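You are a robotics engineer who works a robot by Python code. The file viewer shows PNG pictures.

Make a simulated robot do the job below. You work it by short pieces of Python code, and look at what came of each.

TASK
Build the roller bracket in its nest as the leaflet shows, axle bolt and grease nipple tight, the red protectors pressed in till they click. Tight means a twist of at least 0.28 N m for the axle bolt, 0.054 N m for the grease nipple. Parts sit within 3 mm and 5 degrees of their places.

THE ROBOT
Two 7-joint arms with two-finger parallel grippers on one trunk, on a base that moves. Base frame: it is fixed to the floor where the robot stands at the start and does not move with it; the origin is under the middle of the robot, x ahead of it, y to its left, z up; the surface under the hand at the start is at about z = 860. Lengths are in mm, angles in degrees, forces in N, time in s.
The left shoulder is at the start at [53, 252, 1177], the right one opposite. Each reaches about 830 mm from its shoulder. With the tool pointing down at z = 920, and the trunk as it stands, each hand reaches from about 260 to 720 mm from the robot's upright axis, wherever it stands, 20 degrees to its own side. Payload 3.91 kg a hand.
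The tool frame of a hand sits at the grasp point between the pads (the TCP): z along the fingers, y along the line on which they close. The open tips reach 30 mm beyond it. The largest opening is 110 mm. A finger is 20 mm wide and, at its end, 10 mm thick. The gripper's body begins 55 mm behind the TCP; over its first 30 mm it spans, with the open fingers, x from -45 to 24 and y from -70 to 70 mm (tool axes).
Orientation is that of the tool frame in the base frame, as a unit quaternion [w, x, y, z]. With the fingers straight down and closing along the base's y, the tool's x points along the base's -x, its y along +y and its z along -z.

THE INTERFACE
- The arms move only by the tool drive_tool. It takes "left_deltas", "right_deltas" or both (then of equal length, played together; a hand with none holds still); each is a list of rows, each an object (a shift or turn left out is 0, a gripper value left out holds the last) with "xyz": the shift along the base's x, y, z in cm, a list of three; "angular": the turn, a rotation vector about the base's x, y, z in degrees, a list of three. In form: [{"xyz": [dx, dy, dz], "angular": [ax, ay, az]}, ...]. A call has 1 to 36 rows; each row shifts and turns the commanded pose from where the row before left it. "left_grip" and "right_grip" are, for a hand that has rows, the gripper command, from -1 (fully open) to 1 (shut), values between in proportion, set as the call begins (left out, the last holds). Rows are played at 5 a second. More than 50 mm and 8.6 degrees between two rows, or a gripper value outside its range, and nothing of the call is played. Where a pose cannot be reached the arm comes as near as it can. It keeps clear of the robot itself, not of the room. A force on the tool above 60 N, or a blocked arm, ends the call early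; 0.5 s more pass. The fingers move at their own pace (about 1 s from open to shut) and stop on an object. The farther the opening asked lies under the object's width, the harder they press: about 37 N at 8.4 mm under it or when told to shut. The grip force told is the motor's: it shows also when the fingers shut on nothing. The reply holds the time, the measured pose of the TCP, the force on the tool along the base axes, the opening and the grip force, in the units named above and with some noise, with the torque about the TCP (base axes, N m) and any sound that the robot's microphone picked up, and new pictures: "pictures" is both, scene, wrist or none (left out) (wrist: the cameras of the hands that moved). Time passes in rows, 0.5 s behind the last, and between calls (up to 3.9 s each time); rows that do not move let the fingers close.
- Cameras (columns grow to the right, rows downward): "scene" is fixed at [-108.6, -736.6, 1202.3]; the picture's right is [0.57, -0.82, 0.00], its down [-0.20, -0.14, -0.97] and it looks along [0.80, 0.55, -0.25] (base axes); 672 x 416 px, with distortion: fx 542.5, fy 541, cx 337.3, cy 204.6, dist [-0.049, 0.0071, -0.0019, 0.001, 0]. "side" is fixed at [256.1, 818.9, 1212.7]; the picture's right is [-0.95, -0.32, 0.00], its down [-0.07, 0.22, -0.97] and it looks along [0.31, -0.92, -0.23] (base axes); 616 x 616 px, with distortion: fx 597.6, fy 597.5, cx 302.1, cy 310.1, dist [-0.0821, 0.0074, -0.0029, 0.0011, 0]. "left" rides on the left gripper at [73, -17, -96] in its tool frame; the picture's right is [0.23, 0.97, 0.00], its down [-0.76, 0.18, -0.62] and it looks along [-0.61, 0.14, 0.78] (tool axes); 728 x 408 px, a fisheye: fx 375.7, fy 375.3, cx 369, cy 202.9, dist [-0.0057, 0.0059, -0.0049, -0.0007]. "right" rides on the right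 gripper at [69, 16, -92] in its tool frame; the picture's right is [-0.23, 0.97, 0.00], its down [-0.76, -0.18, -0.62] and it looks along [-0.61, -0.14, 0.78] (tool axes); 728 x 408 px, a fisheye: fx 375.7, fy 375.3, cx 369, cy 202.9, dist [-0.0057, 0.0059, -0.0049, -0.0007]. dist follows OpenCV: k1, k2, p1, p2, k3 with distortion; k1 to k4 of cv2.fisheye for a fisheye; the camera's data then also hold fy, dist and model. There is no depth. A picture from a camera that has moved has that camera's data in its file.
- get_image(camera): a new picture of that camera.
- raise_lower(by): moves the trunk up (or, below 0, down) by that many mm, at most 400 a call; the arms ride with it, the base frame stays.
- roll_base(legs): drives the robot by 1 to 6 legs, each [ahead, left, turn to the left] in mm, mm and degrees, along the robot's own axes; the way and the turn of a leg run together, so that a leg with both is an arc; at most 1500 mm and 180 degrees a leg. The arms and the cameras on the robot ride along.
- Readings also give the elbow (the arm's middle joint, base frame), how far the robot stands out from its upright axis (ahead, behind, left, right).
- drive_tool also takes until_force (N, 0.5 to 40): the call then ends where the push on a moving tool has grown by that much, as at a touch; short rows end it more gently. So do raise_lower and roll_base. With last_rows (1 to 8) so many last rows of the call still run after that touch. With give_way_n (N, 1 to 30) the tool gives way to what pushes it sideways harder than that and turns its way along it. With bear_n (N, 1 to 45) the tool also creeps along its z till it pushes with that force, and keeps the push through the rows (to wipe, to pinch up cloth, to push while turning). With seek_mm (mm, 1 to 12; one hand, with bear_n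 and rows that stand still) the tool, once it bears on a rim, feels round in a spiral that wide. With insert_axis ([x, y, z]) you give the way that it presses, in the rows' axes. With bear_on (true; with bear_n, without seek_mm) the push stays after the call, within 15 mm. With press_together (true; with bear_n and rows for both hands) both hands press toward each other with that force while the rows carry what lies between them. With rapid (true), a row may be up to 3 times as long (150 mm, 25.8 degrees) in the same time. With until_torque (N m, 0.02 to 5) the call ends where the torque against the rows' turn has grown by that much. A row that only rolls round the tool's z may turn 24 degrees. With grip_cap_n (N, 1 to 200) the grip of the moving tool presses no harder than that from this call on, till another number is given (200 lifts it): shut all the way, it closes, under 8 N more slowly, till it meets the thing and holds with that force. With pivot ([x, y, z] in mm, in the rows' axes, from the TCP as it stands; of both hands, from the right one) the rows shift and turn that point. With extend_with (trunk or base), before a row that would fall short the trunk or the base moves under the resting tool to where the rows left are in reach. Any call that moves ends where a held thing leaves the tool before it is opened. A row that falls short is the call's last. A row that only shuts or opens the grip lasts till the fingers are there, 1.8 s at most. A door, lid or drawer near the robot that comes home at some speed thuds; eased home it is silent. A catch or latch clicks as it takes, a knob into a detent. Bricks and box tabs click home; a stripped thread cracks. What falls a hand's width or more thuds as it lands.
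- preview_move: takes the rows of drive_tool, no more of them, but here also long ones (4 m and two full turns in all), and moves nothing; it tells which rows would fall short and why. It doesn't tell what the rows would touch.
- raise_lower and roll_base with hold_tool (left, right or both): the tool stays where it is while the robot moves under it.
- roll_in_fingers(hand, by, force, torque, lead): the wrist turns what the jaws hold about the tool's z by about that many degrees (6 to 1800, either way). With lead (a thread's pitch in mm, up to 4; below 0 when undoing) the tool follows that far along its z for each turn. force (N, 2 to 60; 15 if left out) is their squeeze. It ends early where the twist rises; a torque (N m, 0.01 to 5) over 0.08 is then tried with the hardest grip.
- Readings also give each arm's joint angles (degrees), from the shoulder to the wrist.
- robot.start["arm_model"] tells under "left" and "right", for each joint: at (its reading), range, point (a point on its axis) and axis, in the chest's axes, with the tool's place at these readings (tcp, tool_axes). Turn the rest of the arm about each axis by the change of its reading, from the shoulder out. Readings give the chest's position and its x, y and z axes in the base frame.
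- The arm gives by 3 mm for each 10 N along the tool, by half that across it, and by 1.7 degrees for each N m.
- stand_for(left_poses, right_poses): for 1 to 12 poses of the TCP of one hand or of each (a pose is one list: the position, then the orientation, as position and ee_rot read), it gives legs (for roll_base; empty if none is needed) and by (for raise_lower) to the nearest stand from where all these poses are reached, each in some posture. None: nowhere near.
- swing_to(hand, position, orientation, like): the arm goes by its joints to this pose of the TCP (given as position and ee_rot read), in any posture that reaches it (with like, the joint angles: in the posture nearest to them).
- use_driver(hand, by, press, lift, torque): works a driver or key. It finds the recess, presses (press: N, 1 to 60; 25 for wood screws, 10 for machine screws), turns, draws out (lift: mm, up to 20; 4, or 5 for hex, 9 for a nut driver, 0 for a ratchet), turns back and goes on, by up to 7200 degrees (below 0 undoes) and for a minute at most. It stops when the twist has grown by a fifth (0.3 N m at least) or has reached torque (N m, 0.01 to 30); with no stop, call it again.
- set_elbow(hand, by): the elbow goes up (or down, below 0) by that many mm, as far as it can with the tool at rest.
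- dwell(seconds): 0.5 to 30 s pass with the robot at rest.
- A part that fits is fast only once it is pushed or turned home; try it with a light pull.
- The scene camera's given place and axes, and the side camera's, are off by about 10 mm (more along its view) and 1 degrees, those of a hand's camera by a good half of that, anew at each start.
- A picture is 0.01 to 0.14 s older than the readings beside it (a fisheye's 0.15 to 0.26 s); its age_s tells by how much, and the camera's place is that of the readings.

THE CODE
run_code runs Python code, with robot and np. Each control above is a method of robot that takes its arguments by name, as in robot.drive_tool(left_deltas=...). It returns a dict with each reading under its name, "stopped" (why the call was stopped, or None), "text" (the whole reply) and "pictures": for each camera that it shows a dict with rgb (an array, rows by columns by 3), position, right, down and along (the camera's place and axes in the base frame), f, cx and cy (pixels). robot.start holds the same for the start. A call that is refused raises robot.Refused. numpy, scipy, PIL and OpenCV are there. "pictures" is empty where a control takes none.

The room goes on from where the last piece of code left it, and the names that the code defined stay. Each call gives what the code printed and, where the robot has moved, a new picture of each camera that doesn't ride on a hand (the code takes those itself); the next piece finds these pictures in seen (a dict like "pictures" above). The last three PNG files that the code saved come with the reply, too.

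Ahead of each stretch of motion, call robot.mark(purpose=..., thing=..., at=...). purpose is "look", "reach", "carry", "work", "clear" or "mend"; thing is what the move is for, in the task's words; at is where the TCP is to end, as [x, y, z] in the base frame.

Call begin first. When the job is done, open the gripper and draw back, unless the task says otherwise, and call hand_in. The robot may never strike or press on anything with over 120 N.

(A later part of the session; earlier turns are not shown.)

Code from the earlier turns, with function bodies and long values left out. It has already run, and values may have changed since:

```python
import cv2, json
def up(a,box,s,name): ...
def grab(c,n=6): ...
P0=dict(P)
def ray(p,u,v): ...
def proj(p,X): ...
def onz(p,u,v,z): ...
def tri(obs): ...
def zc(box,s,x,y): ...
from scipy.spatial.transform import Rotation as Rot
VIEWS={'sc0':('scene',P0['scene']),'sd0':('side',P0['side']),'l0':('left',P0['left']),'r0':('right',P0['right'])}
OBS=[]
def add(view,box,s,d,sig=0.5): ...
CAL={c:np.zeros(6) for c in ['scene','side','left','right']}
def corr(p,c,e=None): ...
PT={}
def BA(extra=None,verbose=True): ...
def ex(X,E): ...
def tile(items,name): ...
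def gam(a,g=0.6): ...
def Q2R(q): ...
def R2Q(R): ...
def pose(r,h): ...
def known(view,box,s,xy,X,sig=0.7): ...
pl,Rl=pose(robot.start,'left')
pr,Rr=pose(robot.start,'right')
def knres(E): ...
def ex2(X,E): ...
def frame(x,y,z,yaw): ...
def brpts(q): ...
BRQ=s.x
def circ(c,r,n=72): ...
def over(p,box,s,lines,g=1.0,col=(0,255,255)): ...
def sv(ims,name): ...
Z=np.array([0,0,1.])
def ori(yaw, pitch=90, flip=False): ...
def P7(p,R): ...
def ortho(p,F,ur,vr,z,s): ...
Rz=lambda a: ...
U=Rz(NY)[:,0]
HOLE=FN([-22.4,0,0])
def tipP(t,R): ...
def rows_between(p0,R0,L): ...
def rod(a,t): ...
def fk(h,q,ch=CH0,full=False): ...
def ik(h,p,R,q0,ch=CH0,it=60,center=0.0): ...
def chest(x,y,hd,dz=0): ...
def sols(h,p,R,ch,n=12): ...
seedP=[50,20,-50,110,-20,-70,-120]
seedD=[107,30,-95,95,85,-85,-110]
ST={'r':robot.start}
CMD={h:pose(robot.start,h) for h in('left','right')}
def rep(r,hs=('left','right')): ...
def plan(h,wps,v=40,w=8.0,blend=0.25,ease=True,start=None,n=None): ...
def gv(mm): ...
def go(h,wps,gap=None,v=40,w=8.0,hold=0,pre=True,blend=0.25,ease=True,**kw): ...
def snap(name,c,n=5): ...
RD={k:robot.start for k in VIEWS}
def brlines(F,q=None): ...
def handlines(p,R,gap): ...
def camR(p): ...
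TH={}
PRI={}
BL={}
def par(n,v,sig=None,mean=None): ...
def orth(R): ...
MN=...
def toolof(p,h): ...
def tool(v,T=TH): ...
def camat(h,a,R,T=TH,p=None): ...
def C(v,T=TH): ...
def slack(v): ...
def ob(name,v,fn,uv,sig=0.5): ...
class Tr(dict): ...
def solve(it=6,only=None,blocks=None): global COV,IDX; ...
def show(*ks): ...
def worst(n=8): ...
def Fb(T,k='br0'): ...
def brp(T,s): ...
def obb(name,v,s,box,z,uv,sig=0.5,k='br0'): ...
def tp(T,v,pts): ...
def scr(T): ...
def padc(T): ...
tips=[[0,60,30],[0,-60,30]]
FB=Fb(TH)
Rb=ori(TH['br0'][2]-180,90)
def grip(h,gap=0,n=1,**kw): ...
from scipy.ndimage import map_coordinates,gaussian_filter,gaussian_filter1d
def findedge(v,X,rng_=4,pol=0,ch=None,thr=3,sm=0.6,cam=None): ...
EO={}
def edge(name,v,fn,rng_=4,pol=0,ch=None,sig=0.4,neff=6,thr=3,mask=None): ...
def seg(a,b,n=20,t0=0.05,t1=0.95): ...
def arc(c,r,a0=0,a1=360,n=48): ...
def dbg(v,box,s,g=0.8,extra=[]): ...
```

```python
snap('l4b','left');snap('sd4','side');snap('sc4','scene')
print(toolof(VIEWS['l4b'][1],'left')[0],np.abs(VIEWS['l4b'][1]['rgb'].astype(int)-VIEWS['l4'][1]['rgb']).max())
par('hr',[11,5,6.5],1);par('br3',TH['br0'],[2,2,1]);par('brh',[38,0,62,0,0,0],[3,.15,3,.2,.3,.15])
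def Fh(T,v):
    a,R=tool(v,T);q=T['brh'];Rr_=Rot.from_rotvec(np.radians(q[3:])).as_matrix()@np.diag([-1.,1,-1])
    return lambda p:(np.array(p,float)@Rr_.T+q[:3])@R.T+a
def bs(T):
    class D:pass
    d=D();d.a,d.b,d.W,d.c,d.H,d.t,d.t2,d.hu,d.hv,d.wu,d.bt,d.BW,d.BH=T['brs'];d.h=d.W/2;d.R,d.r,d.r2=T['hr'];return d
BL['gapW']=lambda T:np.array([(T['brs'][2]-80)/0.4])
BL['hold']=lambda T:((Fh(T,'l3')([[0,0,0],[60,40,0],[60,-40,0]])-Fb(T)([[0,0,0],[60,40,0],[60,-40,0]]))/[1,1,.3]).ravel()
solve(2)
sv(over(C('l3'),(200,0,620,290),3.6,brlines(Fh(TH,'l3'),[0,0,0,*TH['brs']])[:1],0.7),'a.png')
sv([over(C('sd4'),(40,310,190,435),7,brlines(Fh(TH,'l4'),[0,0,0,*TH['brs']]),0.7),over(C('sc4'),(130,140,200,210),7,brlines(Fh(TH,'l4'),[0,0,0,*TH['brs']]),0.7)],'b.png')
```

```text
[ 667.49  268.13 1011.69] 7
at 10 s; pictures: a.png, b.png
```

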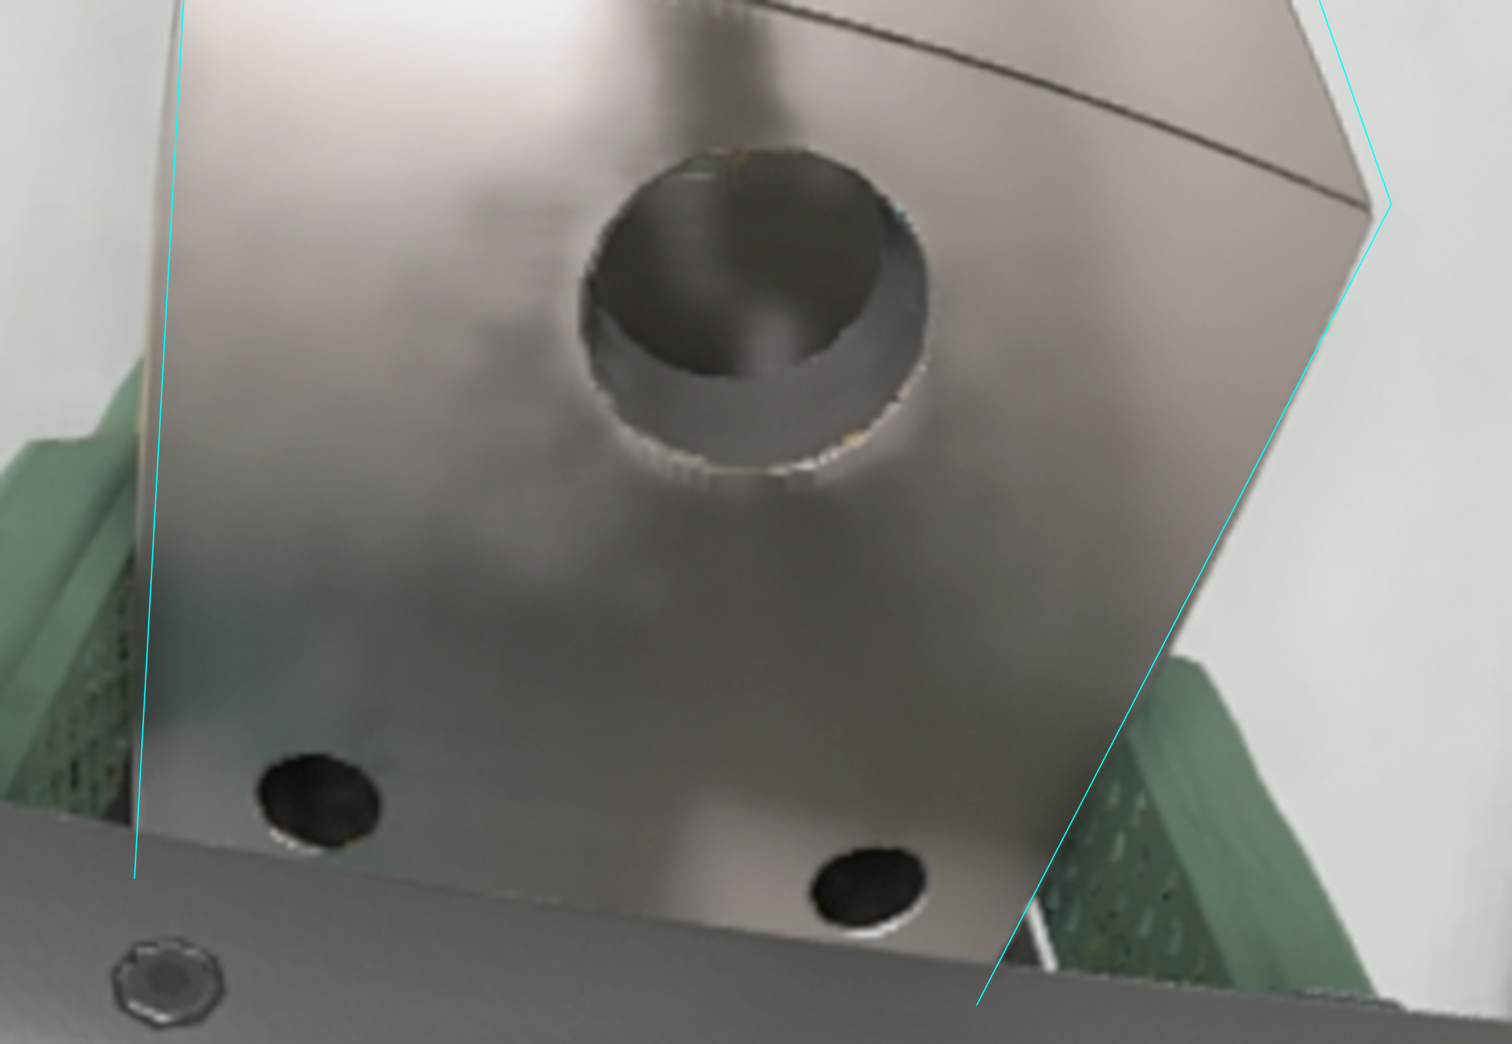

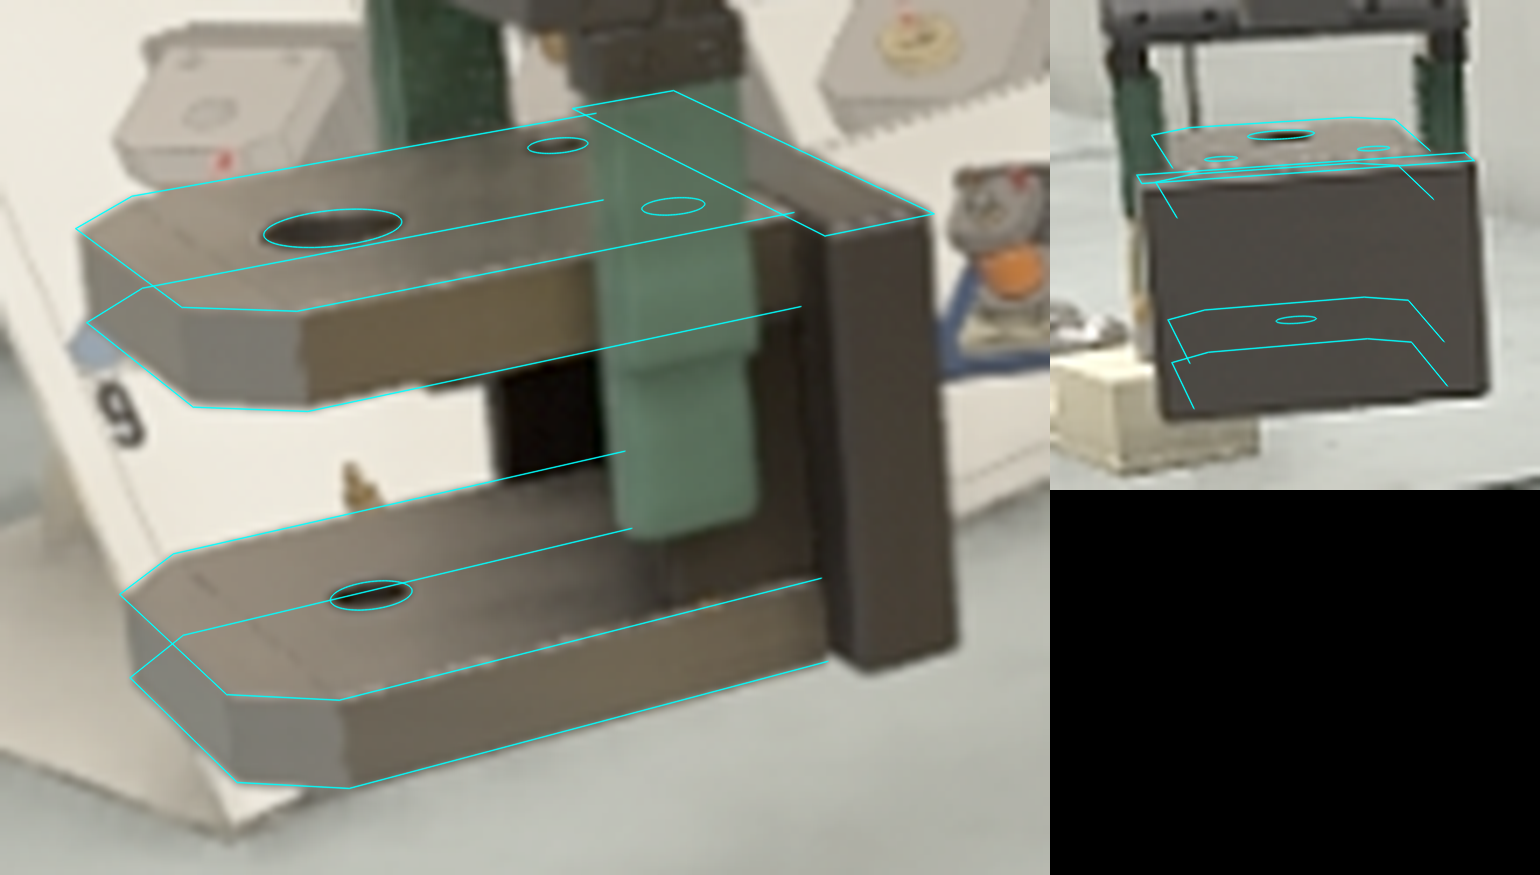

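```python
def bedge(name,v,F,s,**kw):
    cs=compile(s,'','eval')
    def fn(T):
        d=vars(bs(T));d.update(seg=seg,arc=arc);return F(T)(eval(cs,d))
    edge(name,v,fn,**kw)
F3=lambda T:Fh(T,'l3');F4=lambda T:Fh(T,'l4');slack('l3');slack('l4')
ob('l3h','l3',lambda T:F3(T)(brp(T,'[(hu,hv,H),(hu,-hv,H),(-a+c,h,H-.4)]')),[zc((200,0),3.6,*a) for a in[(869,894),(319,804),(1372,215)]],0.8)
solve(2)
for it in range(2):
    bedge('l3e1','l3',F3,'seg((-a+c,h,H-.4),(15,h,H-.4))',rng_=6)
    bedge('l3e2','l3',F3,'seg((-a+c,-h,H-.4),(15,-h,H-.4))',rng_=6)
    bedge('l3e3','l3',F3,'arc((0,0,H),R,70,290)',rng_=8,sig=.8)
    bedge('l1e1','l1',Fb,'seg((0,h,H-.4),(60,h,H-.4))',rng_=2,sig=.8)
    bedge('l1e2','l1',Fb,'seg((0,-h,H-.4),(60,-h,H-.4))',rng_=2,sig=.8)
    bedge('l1e3','l1',Fb,'arc((0,0,H),R)',rng_=2)
    for i,s in enumerate(['seg((-a+c,h,H),(15,h,H))','seg((-a+c,h,t2),(30,h,t2))','seg((-a+c,-h,H-t),(-3,-h,H-t))','seg((-a+c,-h,0),(b,-h,0))','seg((-a,h-c,0),(-a,-h+c,0))','seg((-a,h-c,H-t),(-a,-h+c,H-t))','seg((b+bt,-BW/2,5),(b+bt,-BW/2,BH-5))','seg((-a+c,-h,H),(20,-h,H))','seg((-a+c,-h,t2),(5,-h,t2))']):
        bedge(f'sd4e{i}','sd4',F4,s,rng_=1.5,sig=.4,neff=3)
    solve(2)
show('scene','side','left','right','scr','pad','tz','br0','brs','hr','brh','d_l0','d_l1','d_l3','d_l4','d_r0','cFL','cBR','w1','rol');worst()
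sv(dbg('l3',(200,0,620,290),3.6),'a.png')
cc=np.mean([TH[k] for k in('cFL','cFR','cBL','cBR')],0);d=(TH['bBL']-TH['bFL']+TH['bBR']-TH['bFR']);e=(TH['bBL']-TH['bBR']+TH['bFL']-TH['bFR'])
print(cc,np.degrees(np.arctan2(d[1],d[0])),np.degrees(np.arctan2(e[1],e[0]))-90)
```

```text
scene [-0.5  -0.05 -9.49  1.08  0.53  0.78 -0.08] +- [1.22 1.07 2.39 0.07 0.08 0.08 0.26]
side [ 1.67 -4.83 -5.95 -0.5  -0.1   0.28  0.11] +- [1.54 1.28 2.43 0.08 0.09 0.08 0.26]
left [-1.41  6.38  3.71  0.15 -0.04  0.61 -0.13] +- [0.17 0.37 0.55 0.11 0.08 0.05 0.16]
right [ -3.99  -5.97 -17.49  -0.47  -0.68   0.    -0.01] +- [0.2  0.4  0.58 0.12 0.09 0.06 0.18]
scr [ 22.97  24.99  45.53 -63.56] +- [0.36 0.15 0.26 0.42]
pad [ 9.57 29.7  55.42] +- [0.11 0.41 0.2 ]
tz [860.21] +- [0.6]
br0 [690.74 339.58 227.97] +- [0.5  0.53 0.14]
brs [ 32.99  61.72  79.75  13.2   77.78  15.28  14.78  47.98  23.98  36.16  19.14 101.76  76.63] +- [0.28 0.25 0.25 0.24 0.32 0.25 0.28 0.22 0.14 0.43 0.37 0.64 0.54]
hr [11.48  5.    6.5 ] +- [0.07 1.   1.  ]
brh [36.91 -0.02 62.96 -0.1  -0.07 -0.17] +- [0.36 0.11 0.51 0.1  0.16 0.11]
d_l0 [ 0.15 -0.32  0.03 -0.1   0.03  0.  ] +- [0.51 0.55 0.5  0.08 0.09 0.08]
d_l1 [-0.65 -0.5  -0.03  0.01  0.02 -0.01] +- [0.48 0.49 0.46 0.1  0.1  0.09]
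d_l3 [0.16 0.11 0.13 0.01 0.02 0.  ] +- [0.53 0.54 0.44 0.1  0.1  0.1 ]
d_l4 [ 0.32  0.46 -0.26 -0.02 -0.02  0.  ] +- [0.54 0.58 0.46 0.09 0.09 0.1 ]
d_r0 [ 0.05  0.26  0.06  0.05 -0.02 -0.01] +- [0.61 0.63 0.55 0.07 0.09 0.08]
cFL [503.48 -79.43 878.82] +- [0.67 0.66 0.69]
cBR [ 619.7  -234.44  878.85] +- [1.37 0.99 0.74]
w1 [ 487.42 -339.45  878.98] +- [0.85 0.82 0.75]
rol [ 741.28 -508.76  898.09] +- [1.38 1.24 1.11]
[('l3e2', 1.4), ('r0bFL', 1.2), ('sd0bush', 1.1), ('pdr', 1.0), ('sc0cFR', 1.0), ('sd0sFL', 1.0), ('r0sFL', 1.0), ('sc0sFL', 0.9)]
[ 561.59 -157.37  878.83] -13.80309058326192 -13.711937585978745
at 10 s; pictures: a.png
```

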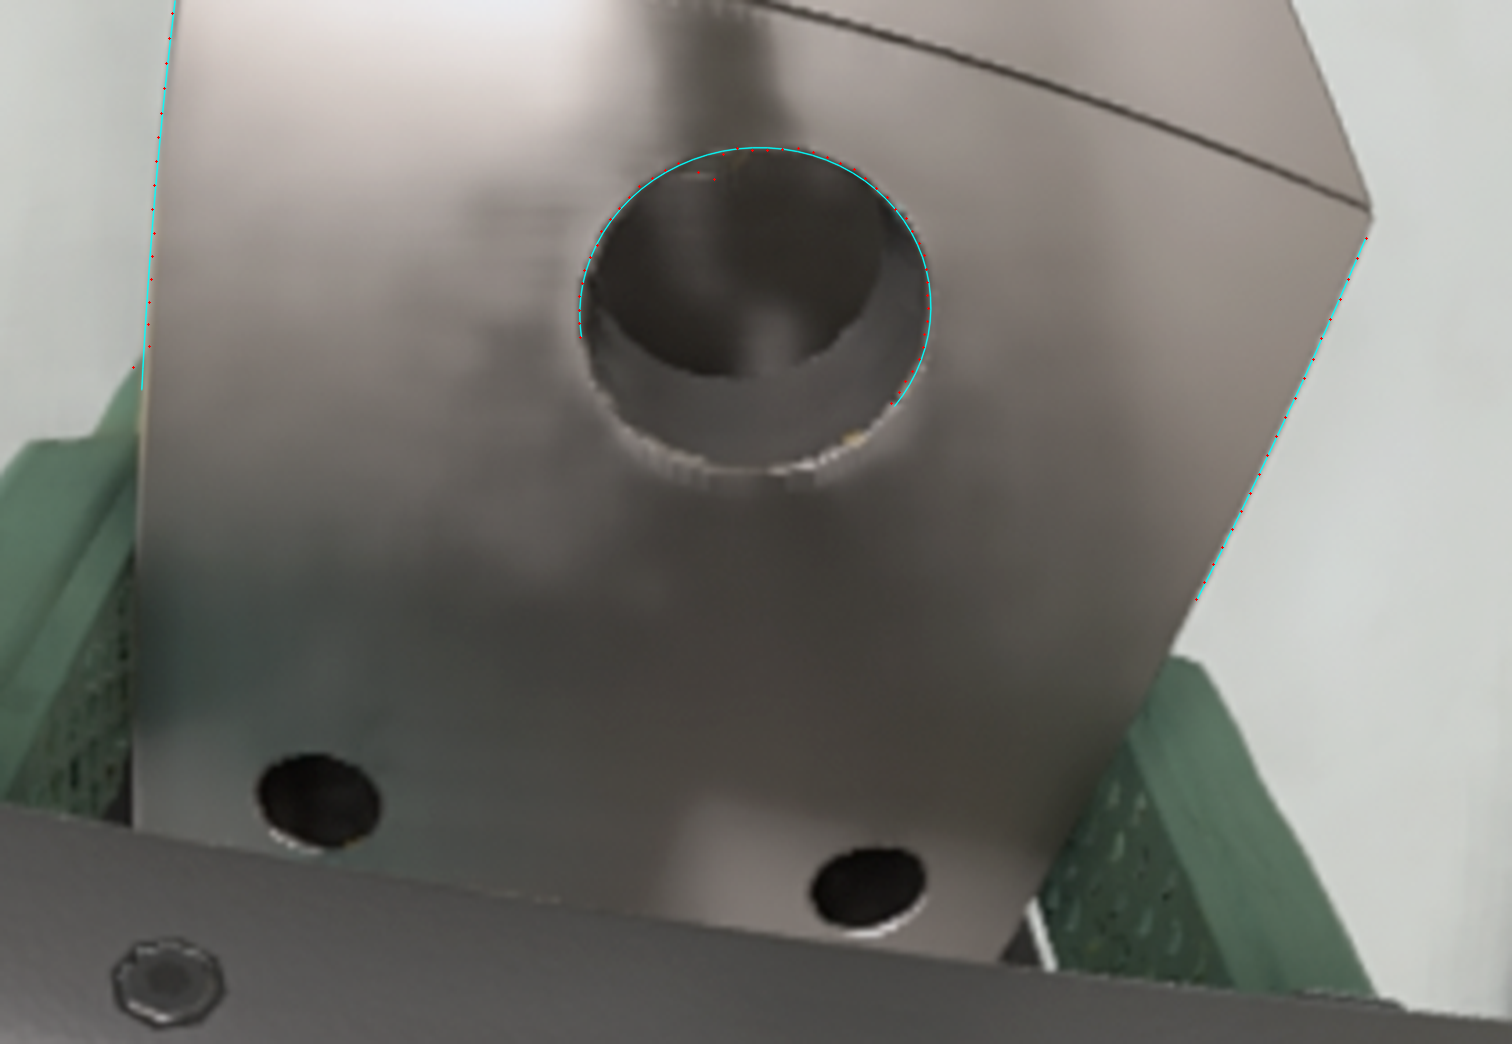

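```python
NY=-13.75;U=Rz(NY)[:,0];V=Rz(NY)[:,1];FN=frame(*cc,NY);HOLE=FN([-22.4,0,0])
Rp=ori(NY,28);Rd=ori(NY,90);R36=ori(NY,36)
rp={'w1':(tipP(TH['w1']+8*U+3*Z,Rp),Rp),'w1up':(tipP(TH['w1']+8*U+40*Z,Rp),Rp),'pre':(tipP(HOLE-45*U+35*Z,Rp),Rp),'hole':(tipP(HOLE+8*U+25*Z,Rp),Rp),'rol':(tipP(TH['rol']-27*Z,R36),R36),'rolup':(tipP(TH['rol']+90*Z,R36),R36),
 'w2':(TH['w2']+25*Z,Rd),'slot':(HOLE-70*U+80*Z,Rd),'bw':(TH['bw']+25*Z,Rd),'boltup':(TH['bolt']+130*Z,Rd),'holeup':(HOLE+225*Z,Rd),'prot':(HOLE+48*U+24*V+110*Z,Rd)}
for uB,vB,hd in[(100,-60,-18),(120,-60,-20)]:
    o=uB*U+vB*V;ch=chest(o[0],o[1],hd);T=Rz(-hd);print(o)
    for i,(n,(p,R)) in enumerate(rp.items()):
        q,e,m,el=ik('right',p,R,seedP if i<6 else seedD,ch,60,1)
        print(n,robot.stand_for(right_poses=[P7(T@(p-o),T@R)])['legs'],q.round(),int(m) if e<1 else 'X')
    for yw,pt in[(-70,50),(-70,60),(-60,55)]:
      for tgt in(TH['bush']-4*Z,HOLE+85*Z):
        R=ori(yw,pt);p=tipP(tgt,R);q,e,m,el=ik('left',p,R,[100,-7,-98,87,45,-57,-123],ch,60,1)
        print('L',yw,pt,robot.stand_for(left_poses=[P7(T@(p-o),T@R)])['legs'],q.round(),int(m) if e<1 else 'X')
```

```text
[ 82.87 -82.05  -0.  ]
w1 [] [  52.   37.  -69.  131.  -17.  -83. -109.] 12
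w1up [] [  58.   37.  -69.  136.  -12.  -89. -109.] 8
pre [] [  39.   -3.  -69.  117.  -41.  -95. -128.] 19
hole [] [  52.   -0.  -71.  110.  -29.  -94. -118.] 21
rol [] [  94.   30.  -89.   70.   28.  -40. -114.] 52
rolup [] [ 105.   34.  -88.   79.   40.  -50. -121.] 51
w2 [] [ 105.   41.  -94.  107.   81.  -83. -118.] 32
slot [] [114.   3. -96.  98.  91. -84. -89.] 25
bw [] [ 102.   57.  -90.  105.   82.  -83. -136.] 32
boltup [] [ 126.   26.  -92.   85.  102.  -95. -124.] 19
holeup [[0.0, 75.0, 0.0]] [ 128.   -0.  -89.   79.  105.  -94. -105.] 21
prot [[75.0, 0.0, 0.0]] [ 114.   -7.  -92.   65.   92.  -89. -112.] 15
L -70 50 [] [ 101.   -9.  -98.   82.   49.  -54. -127.] 13
L -70 50 [] [ 112.   49.  -98.  130.   60.  -50. -141.] 14
L -70 60 [[0.0, -75.0, 0.0]] [ 103.  -14.  -96.   73.   62.  -60. -138.] 9
L -70 60 [] [ 112.   44.  -94.  125.   71.  -61. -146.] 18
L -60 55 [] [ 100.  -13.  -95.   77.   49.  -64. -122.] 9
L -60 55 [] [ 109.   44.  -93.  130.   58.  -63. -129.] 13
[102.3 -86.8  -0. ]
w1 [] [  50.   35.  -69.  133.  -19.  -84. -111.] 11
w1up [] [  56.   35.  -70.  137.  -14.  -90. -111.] 6
pre [] [  36.   -5.  -71.  118.  -44.  -94. -129.] 18
hole [] [  49.   -2.  -72.  111.  -32.  -94. -120.] 21
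rol [] [  93.   30.  -89.   74.   26.  -42. -113.] 52
rolup [] [ 105.   33.  -88.   82.   39.  -51. -120.] 52
w2 [] [ 105.   40.  -95.  109.   81.  -83. -116.] 32
slot [] [114.   1. -96. 100.  91. -83. -87.] 23
bw [] [ 102.   57.  -91.  108.   81.  -83. -135.] 32
boltup [] [ 127.   25.  -92.   88.  103.  -95. -122.] 20
holeup [[0.0, 75.0, 0.0]] [ 129.   -2.  -89.   82.  106.  -93. -103.] 21
prot [[75.0, 0.0, 0.0]] [ 114.   -8.  -92.   68.   93.  -88. -110.] 14
L -70 50 [] [ 100.   -7.  -98.   87.   45.  -57. -123.] 16
L -70 50 [] [ 109.   52.  -96.  135.   56.  -54. -137.] 8
L -70 60 [] [ 103.  -11.  -96.   79.   60.  -62. -132.] 11
L -70 60 [] [ 111.   47.  -93.  131.   68.  -63. -141.] 13
L -60 55 [] [  99.  -11.  -95.   83.   47.  -67. -117.] 11
L -60 55 [] [ 108.   47.  -92.  136.   56.  -66. -125.] 8
at 10 s; pictures: scene, side
```

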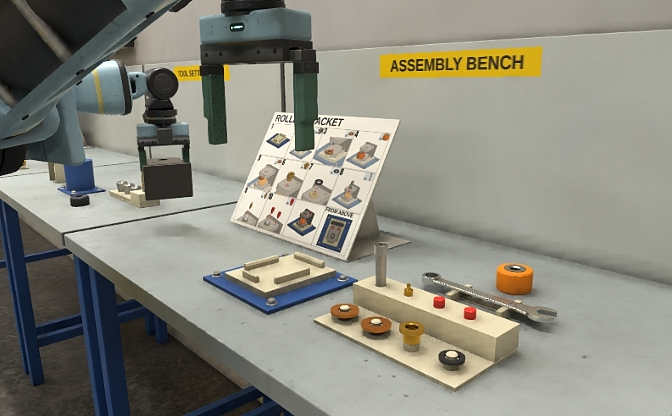

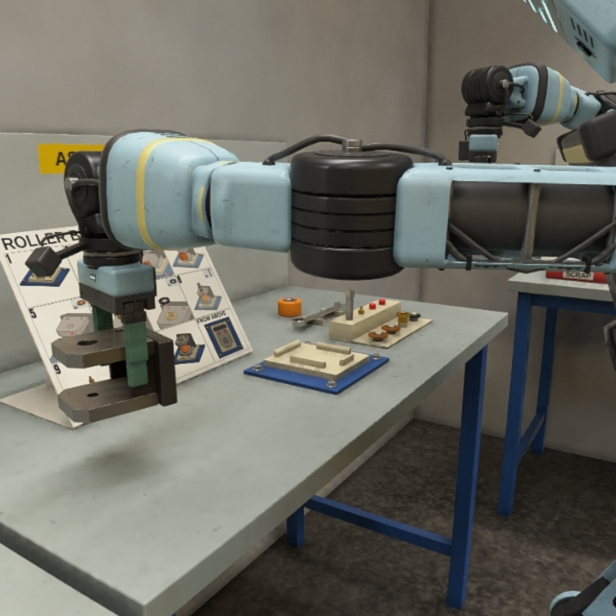

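```python
o=100*U-55*V;hd=-17;T=Rz(-hd)
Rn=ori(NY+180,90);tg=HOLE+36.9*U+63*Z
pa=T@(tg+60*Z-o);print(o,pa)
robot.mark(purpose='carry',thing='roller bracket body',at=tg.tolist())
r=go('left',[(pa,T@Rn)],v=35,w=8)
r=robot.roll_base(legs=[[float(o[0]+1.9),float(o[1]-0.8),hd+0.2]])
print(r['text'])
ST['r']=r
for h in CMD: CMD[h]=pose(r,h)
```

```text
[ 84.06 -77.19  -0.  ] [ 494.58   63.77 1001.83]
t 14.9 stopped: None
left [ 495.3   63.7 1003.5] err [ 0.72 -0.07  1.67] rot err [-0.01  0.46  0.07] F [0.5, 0.8, -28.0] M [-0.04, 0.06, 0.0] gap 79.8 37.4 q [111.1, 21.7, -85.0, 94.2, 89.3, -94.6, 75.8]
  >> left joints allow a turn about the tool's z of: [240.0, -90.0]
time_s: 17.1
left_position: [564.6, -175.3, 1003.3]
left_ee_rot: [-0.003, 0.12, 0.993, -0.001]
left_wrist_force: [0.1, -0.3, -26.9]
left_moment: [-0.02, 0.0, 0.03]
left_finger_gap: 79.8
left_finger_force: 37.2
left_joint angles: [111.1, 21.7, -85.1, 94.2, 89.3, -94.4, 75.7]
left_elbow: [530.1, 129.7, 1171.0]
right_position: [254.5, -524.6, 1166.6]
right_ee_rot: [0.0, 0.147, 0.989, 0.0]
right_wrist_force: [0.1, 0.4, 0.7]
right_moment: [0.0, 0.01, 0.02]
right_finger_gap: 110.0
right_finger_force: 0.0
right_joint angles: [28.0, 110.8, 22.4, 130.4, -56.1, 96.1, -134.5]
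right_elbow: [-28.5, -646.7, 1306.7]
trunk travel left (down, up): [-436.0, 78.0]
robot x, y, heading: [74.5, -95.7, -16.9]
stands out: [543.0, 280.0, 411.0, 638.0]
chest position: [107.4, -102.3, 1184.6]
chest axes: [[0.8822, -0.2696, -0.386], [0.2923, 0.9563, 0.0], [0.3691, -0.1129, 0.9225]]
at 17 s; pictures: scene, side
```

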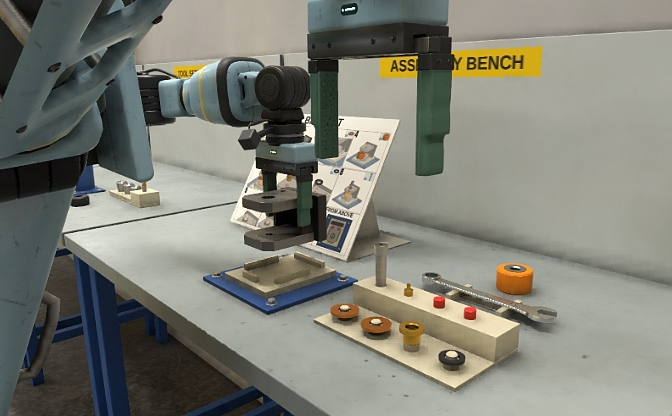

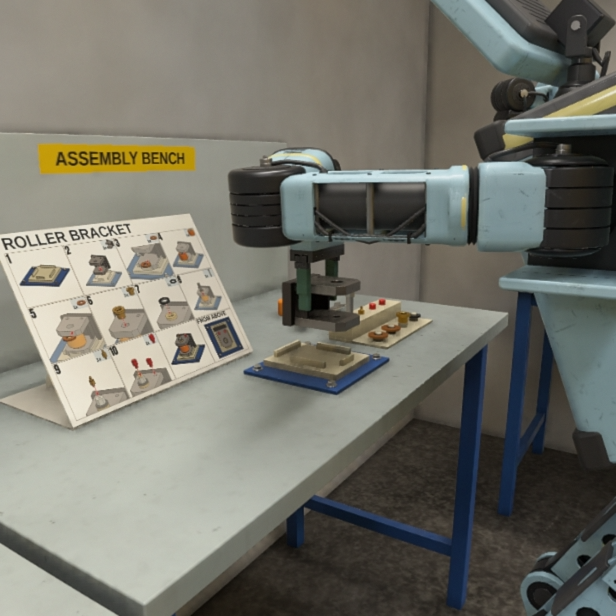

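```python
snap('l5','left');snap('r5','right');snap('sd5','side');snap('sc5','scene')
par('nest',[*cc,NY]);par('ns',[74.5,61.5,93.5,98.8,-3.3,12],2)
def Fn(T): return frame(*T['nest'])
def nestlines(T=TH):
    a,b,c,d,e,dz=T['ns'];F=Fn(T)
    return [F(seg(*s,t0=0,t1=1)) for s in[((-a,-b,0),(a,-b,0)),((-a,b,0),(a,b,0)),((-a,-b,0),(-a,b,0)),((a,-b,0),(a,b,0)),((e-c,-d,-dz),(e+c,-d,-dz)),((e-c,d,-dz),(e+c,d,-dz)),((e-c,-d,-dz),(e-c,d,-dz)),((e+c,-d,-dz),(e+c,d,-dz))]]
def marks(): return [TH[k][None] for k in PT if k in TH]
BQ=lambda:[0,0,0,*TH['brs']]
print(toolof(VIEWS['l5'][1],'left')[0],toolof(VIEWS['r5'][1],'right')[0])
sv(over(C('l5'),(0,0,728,408),2,nestlines()+marks(),0.8),'a.png')
sv(over(C('r5'),(200,60,728,330),2.9,nestlines()+marks(),0.9),'b.png')
bl=brlines(Fh(TH,'l5'),BQ())
sv([over(C('sd5'),(240,260,395,400),5,bl+nestlines(),0.7),over(C('sc5'),(200,180,360,320),5,bl+nestlines(),0.7)],'c.png')
```

```text
[ 565.24 -174.49 1002.39] [ 255.1  -521.78 1165.63]
at 17 s; pictures: a.png, b.png, c.png
```

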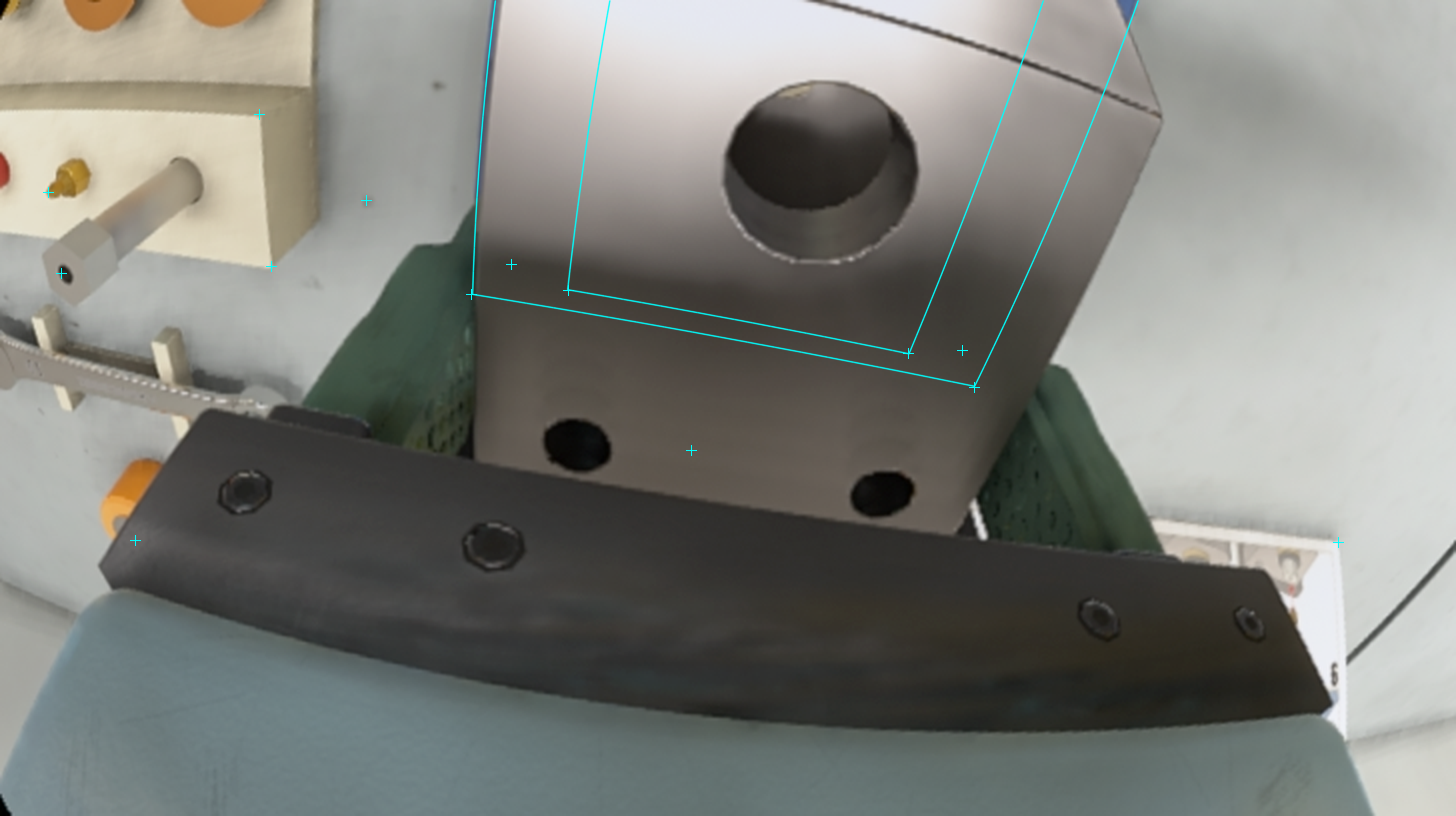

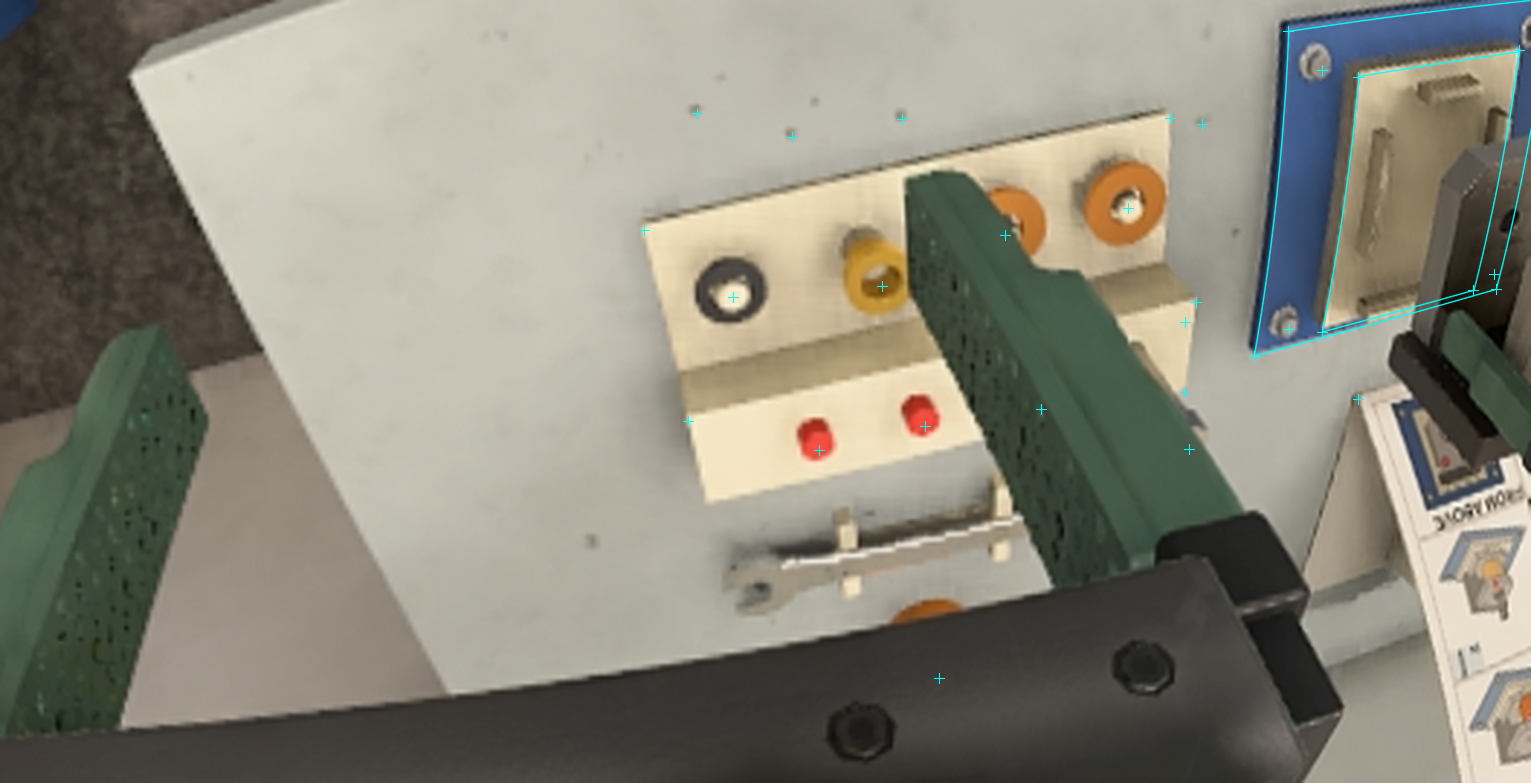

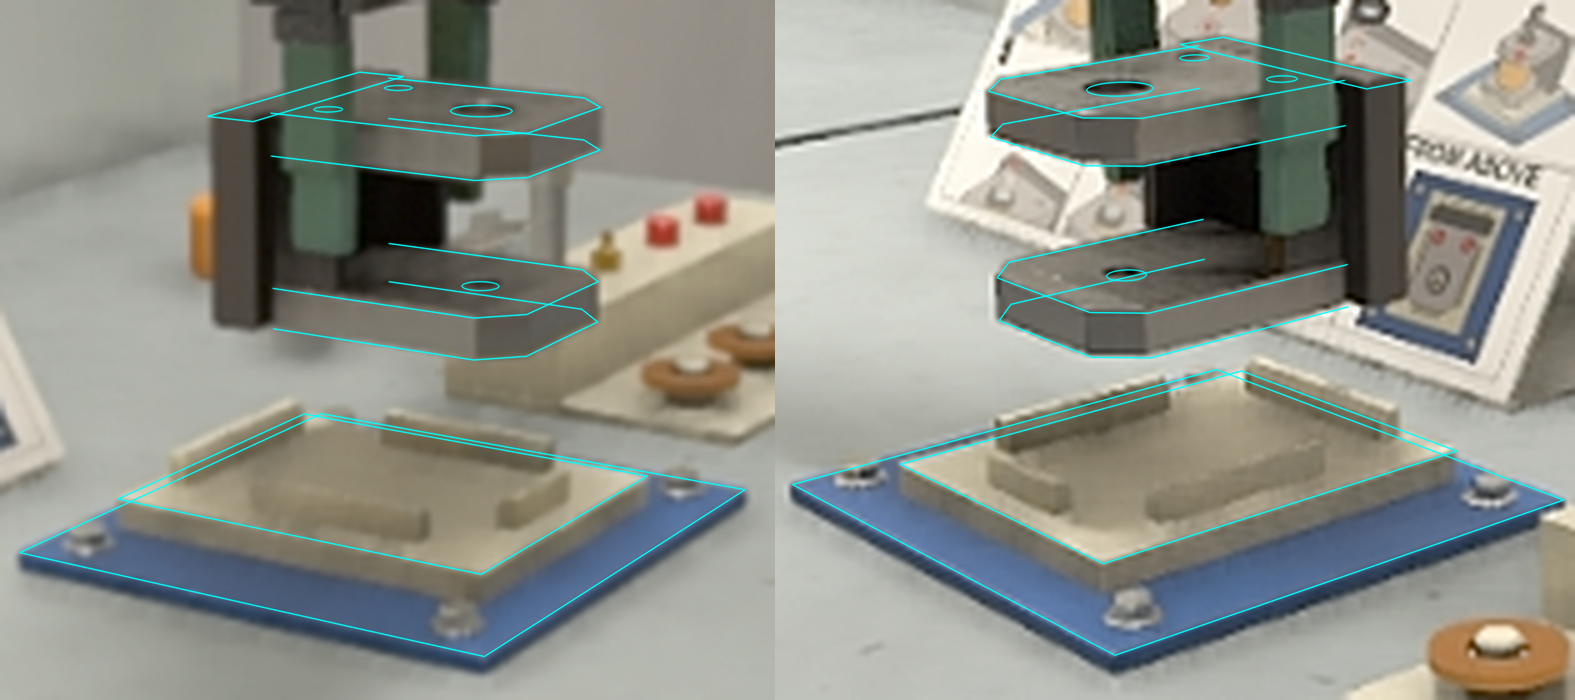

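```python
snap('r5b','right');snap('l5b','left')
for v in('r0','r5','r5b','l5','l5b'):
    a,R=toolof(VIEWS[v][1],VIEWS[v][0]);print(v,a,R[:,2].round(4).tolist(),VIEWS[v][1]['position'])
print(np.abs(VIEWS['r5b'][1]['rgb'].astype(int)-VIEWS['r5'][1]['rgb']).max())
for k,p in dict(cFL=(-1,1),cFR=(-1,-1),cBL=(1,1),cBR=(1,-1)).items():
    BL['n'+k]=lambda T,k=k,p=p:(Fn(T)([p[0]*T['ns'][0],p[1]*T['ns'][1],0])-T[k])/0.3
    BL['nb'+k]=lambda T,k=k,p=p:(Fn(T)([T['ns'][4]+p[0]*T['ns'][2],p[1]*T['ns'][3],-T['ns'][5]])-T['b'+k[1:]])/0.4
sv(over(C('r5b'),(400,60,728,290),4.6,[],0.9),'b.png')
sv(over(C('l5'),(0,20,240,220),5,[],0.9),'a.png')
```

```text
r0 [ 299.  -359.4 1167. ] [-0.0, -0.0, -1.0] [ 230.2 -343.6 1259.3]
r5 [ 255.1  -521.78 1165.63] [-0.0031, 0.0024, -1.0] [ 194.2 -486.8 1258.2]
r5b [ 255.1  -521.78 1165.63] [-0.0031, 0.0024, -1.0] [ 194.2 -486.8 1258.2]
l5 [ 565.24 -174.49 1002.39] [-0.0069, 0.003, -1.0] [ 491.2 -173.9 1099.3]
l5b [ 565.24 -174.49 1002.39] [-0.0069, 0.003, -1.0] [ 491.2 -173.9 1099.3]
3
at 17 s; pictures: b.png, a.png
```

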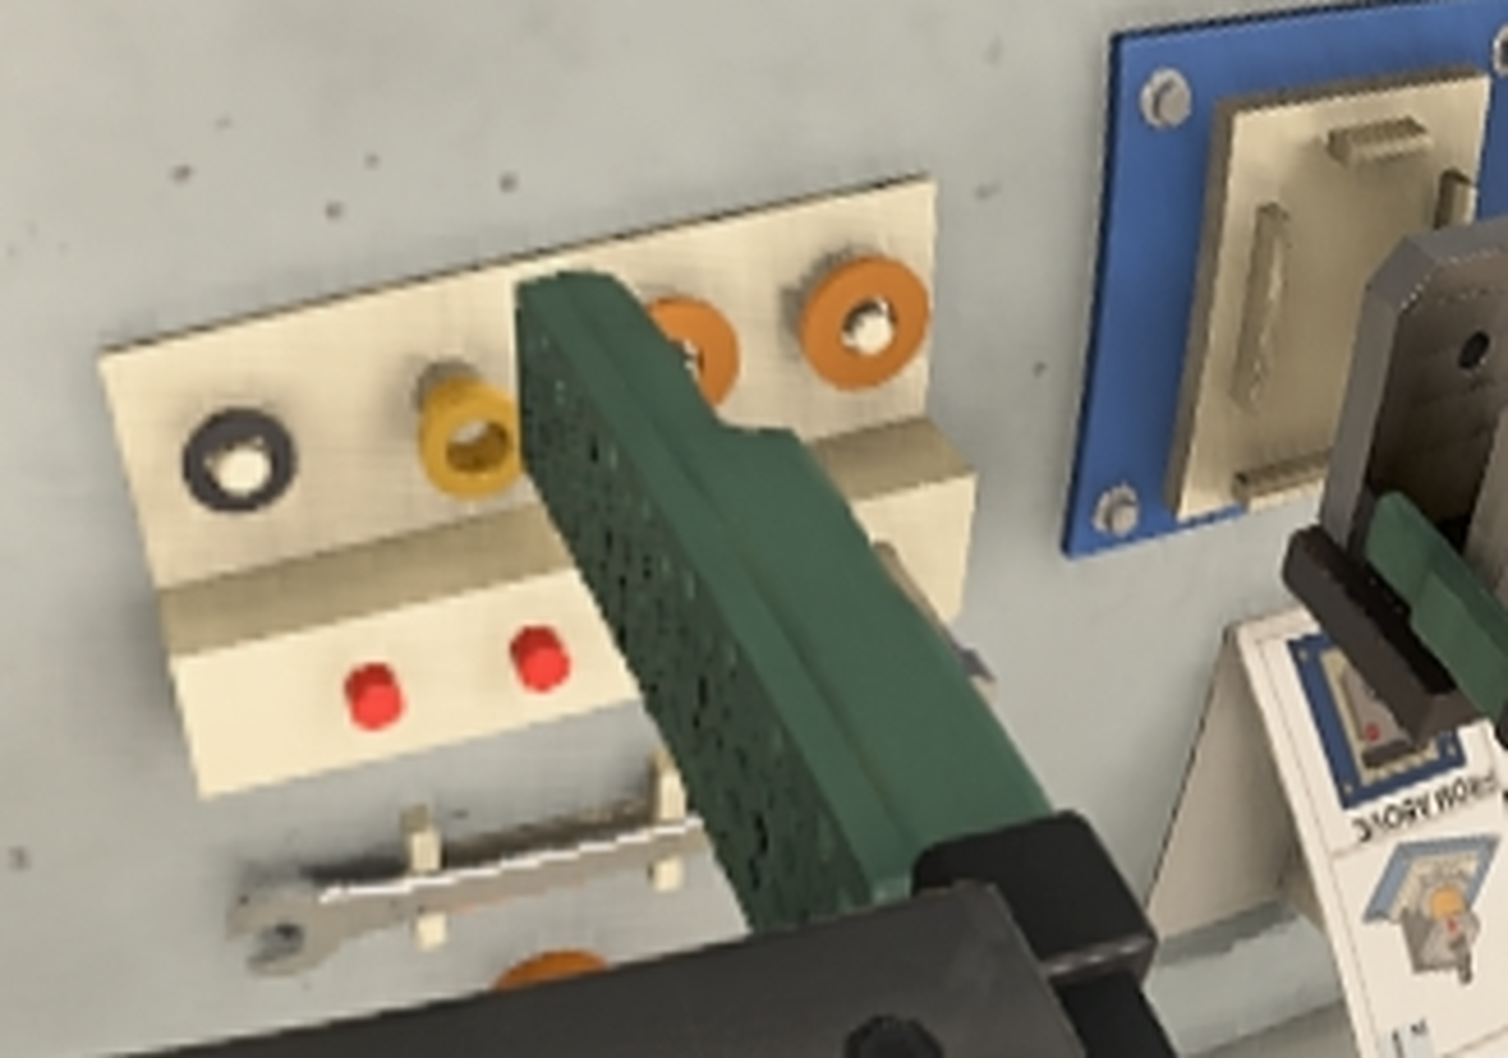

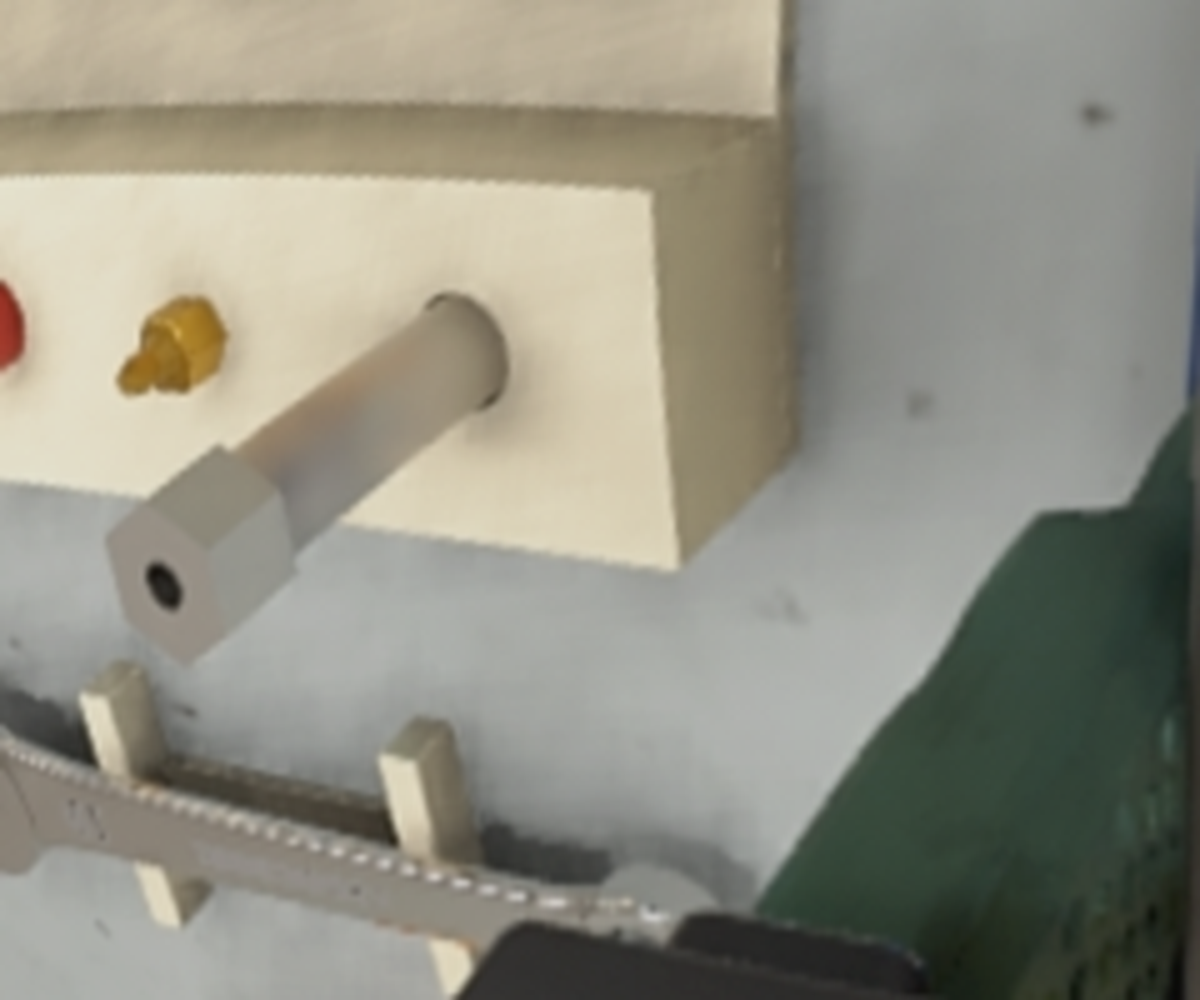

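```python
r=go('left',[(tg+35*Z,Rn),(tg+14*Z,Rn)],v=20,hold=2)
snap('l6','left');snap('r6','right');snap('sd6','side');snap('sc6','scene')
print(toolof(VIEWS['l6'][1],'left'),toolof(VIEWS['r6'][1],'right'))
sv(over(C('l6'),(0,0,728,408),2,nestlines()+marks(),0.8),'a.png')
sv(over(C('r6'),(400,60,728,290),4.6,marks(),0.9),'b.png')
bl=brlines(Fh(TH,'l6'),BQ())
sv([over(C('sd6'),(260,290,370,390),7,bl[:4],0.7),over(C('sc6'),(220,205,340,305),6.6,bl[:4],0.7)],'c.png')
```

```text
t 18.6 stopped: None
left [ 574.9 -158.8  954.4] err [-0.78  2.01 -1.43] rot err [ 0.48  0.17 -0.03] F [0.4, 1.3, -28.0] M [0.01, 0.04, -0.02] gap 79.8 37.2 q [106.7, 23.9, -87.4, 94.4, 84.7, -91.0, 73.6]
  >> left_mean force: [-0.21, -0.13, -28.49]
  >> right_mean force: [-0.14, 0.11, 0.33]
  >> left joints allow a turn about the tool's z of: [240.0, -100.0]
(array([ 574.52, -159.03,  955.2 ]), array([[-0.97,  0.24, -0.  ],
       [ 0.24,  0.97,  0.01],
       [ 0.01,  0.01, -1.  ]])) (array([ 255.09, -521.5 , 1165.62]), array([[-0.96,  0.29, -0.  ],
       [ 0.29,  0.96,  0.  ],
       [ 0.  ,  0.  , -1.  ]]))
at 19 s; pictures: scene, side, a.png, b.png, c.png
```

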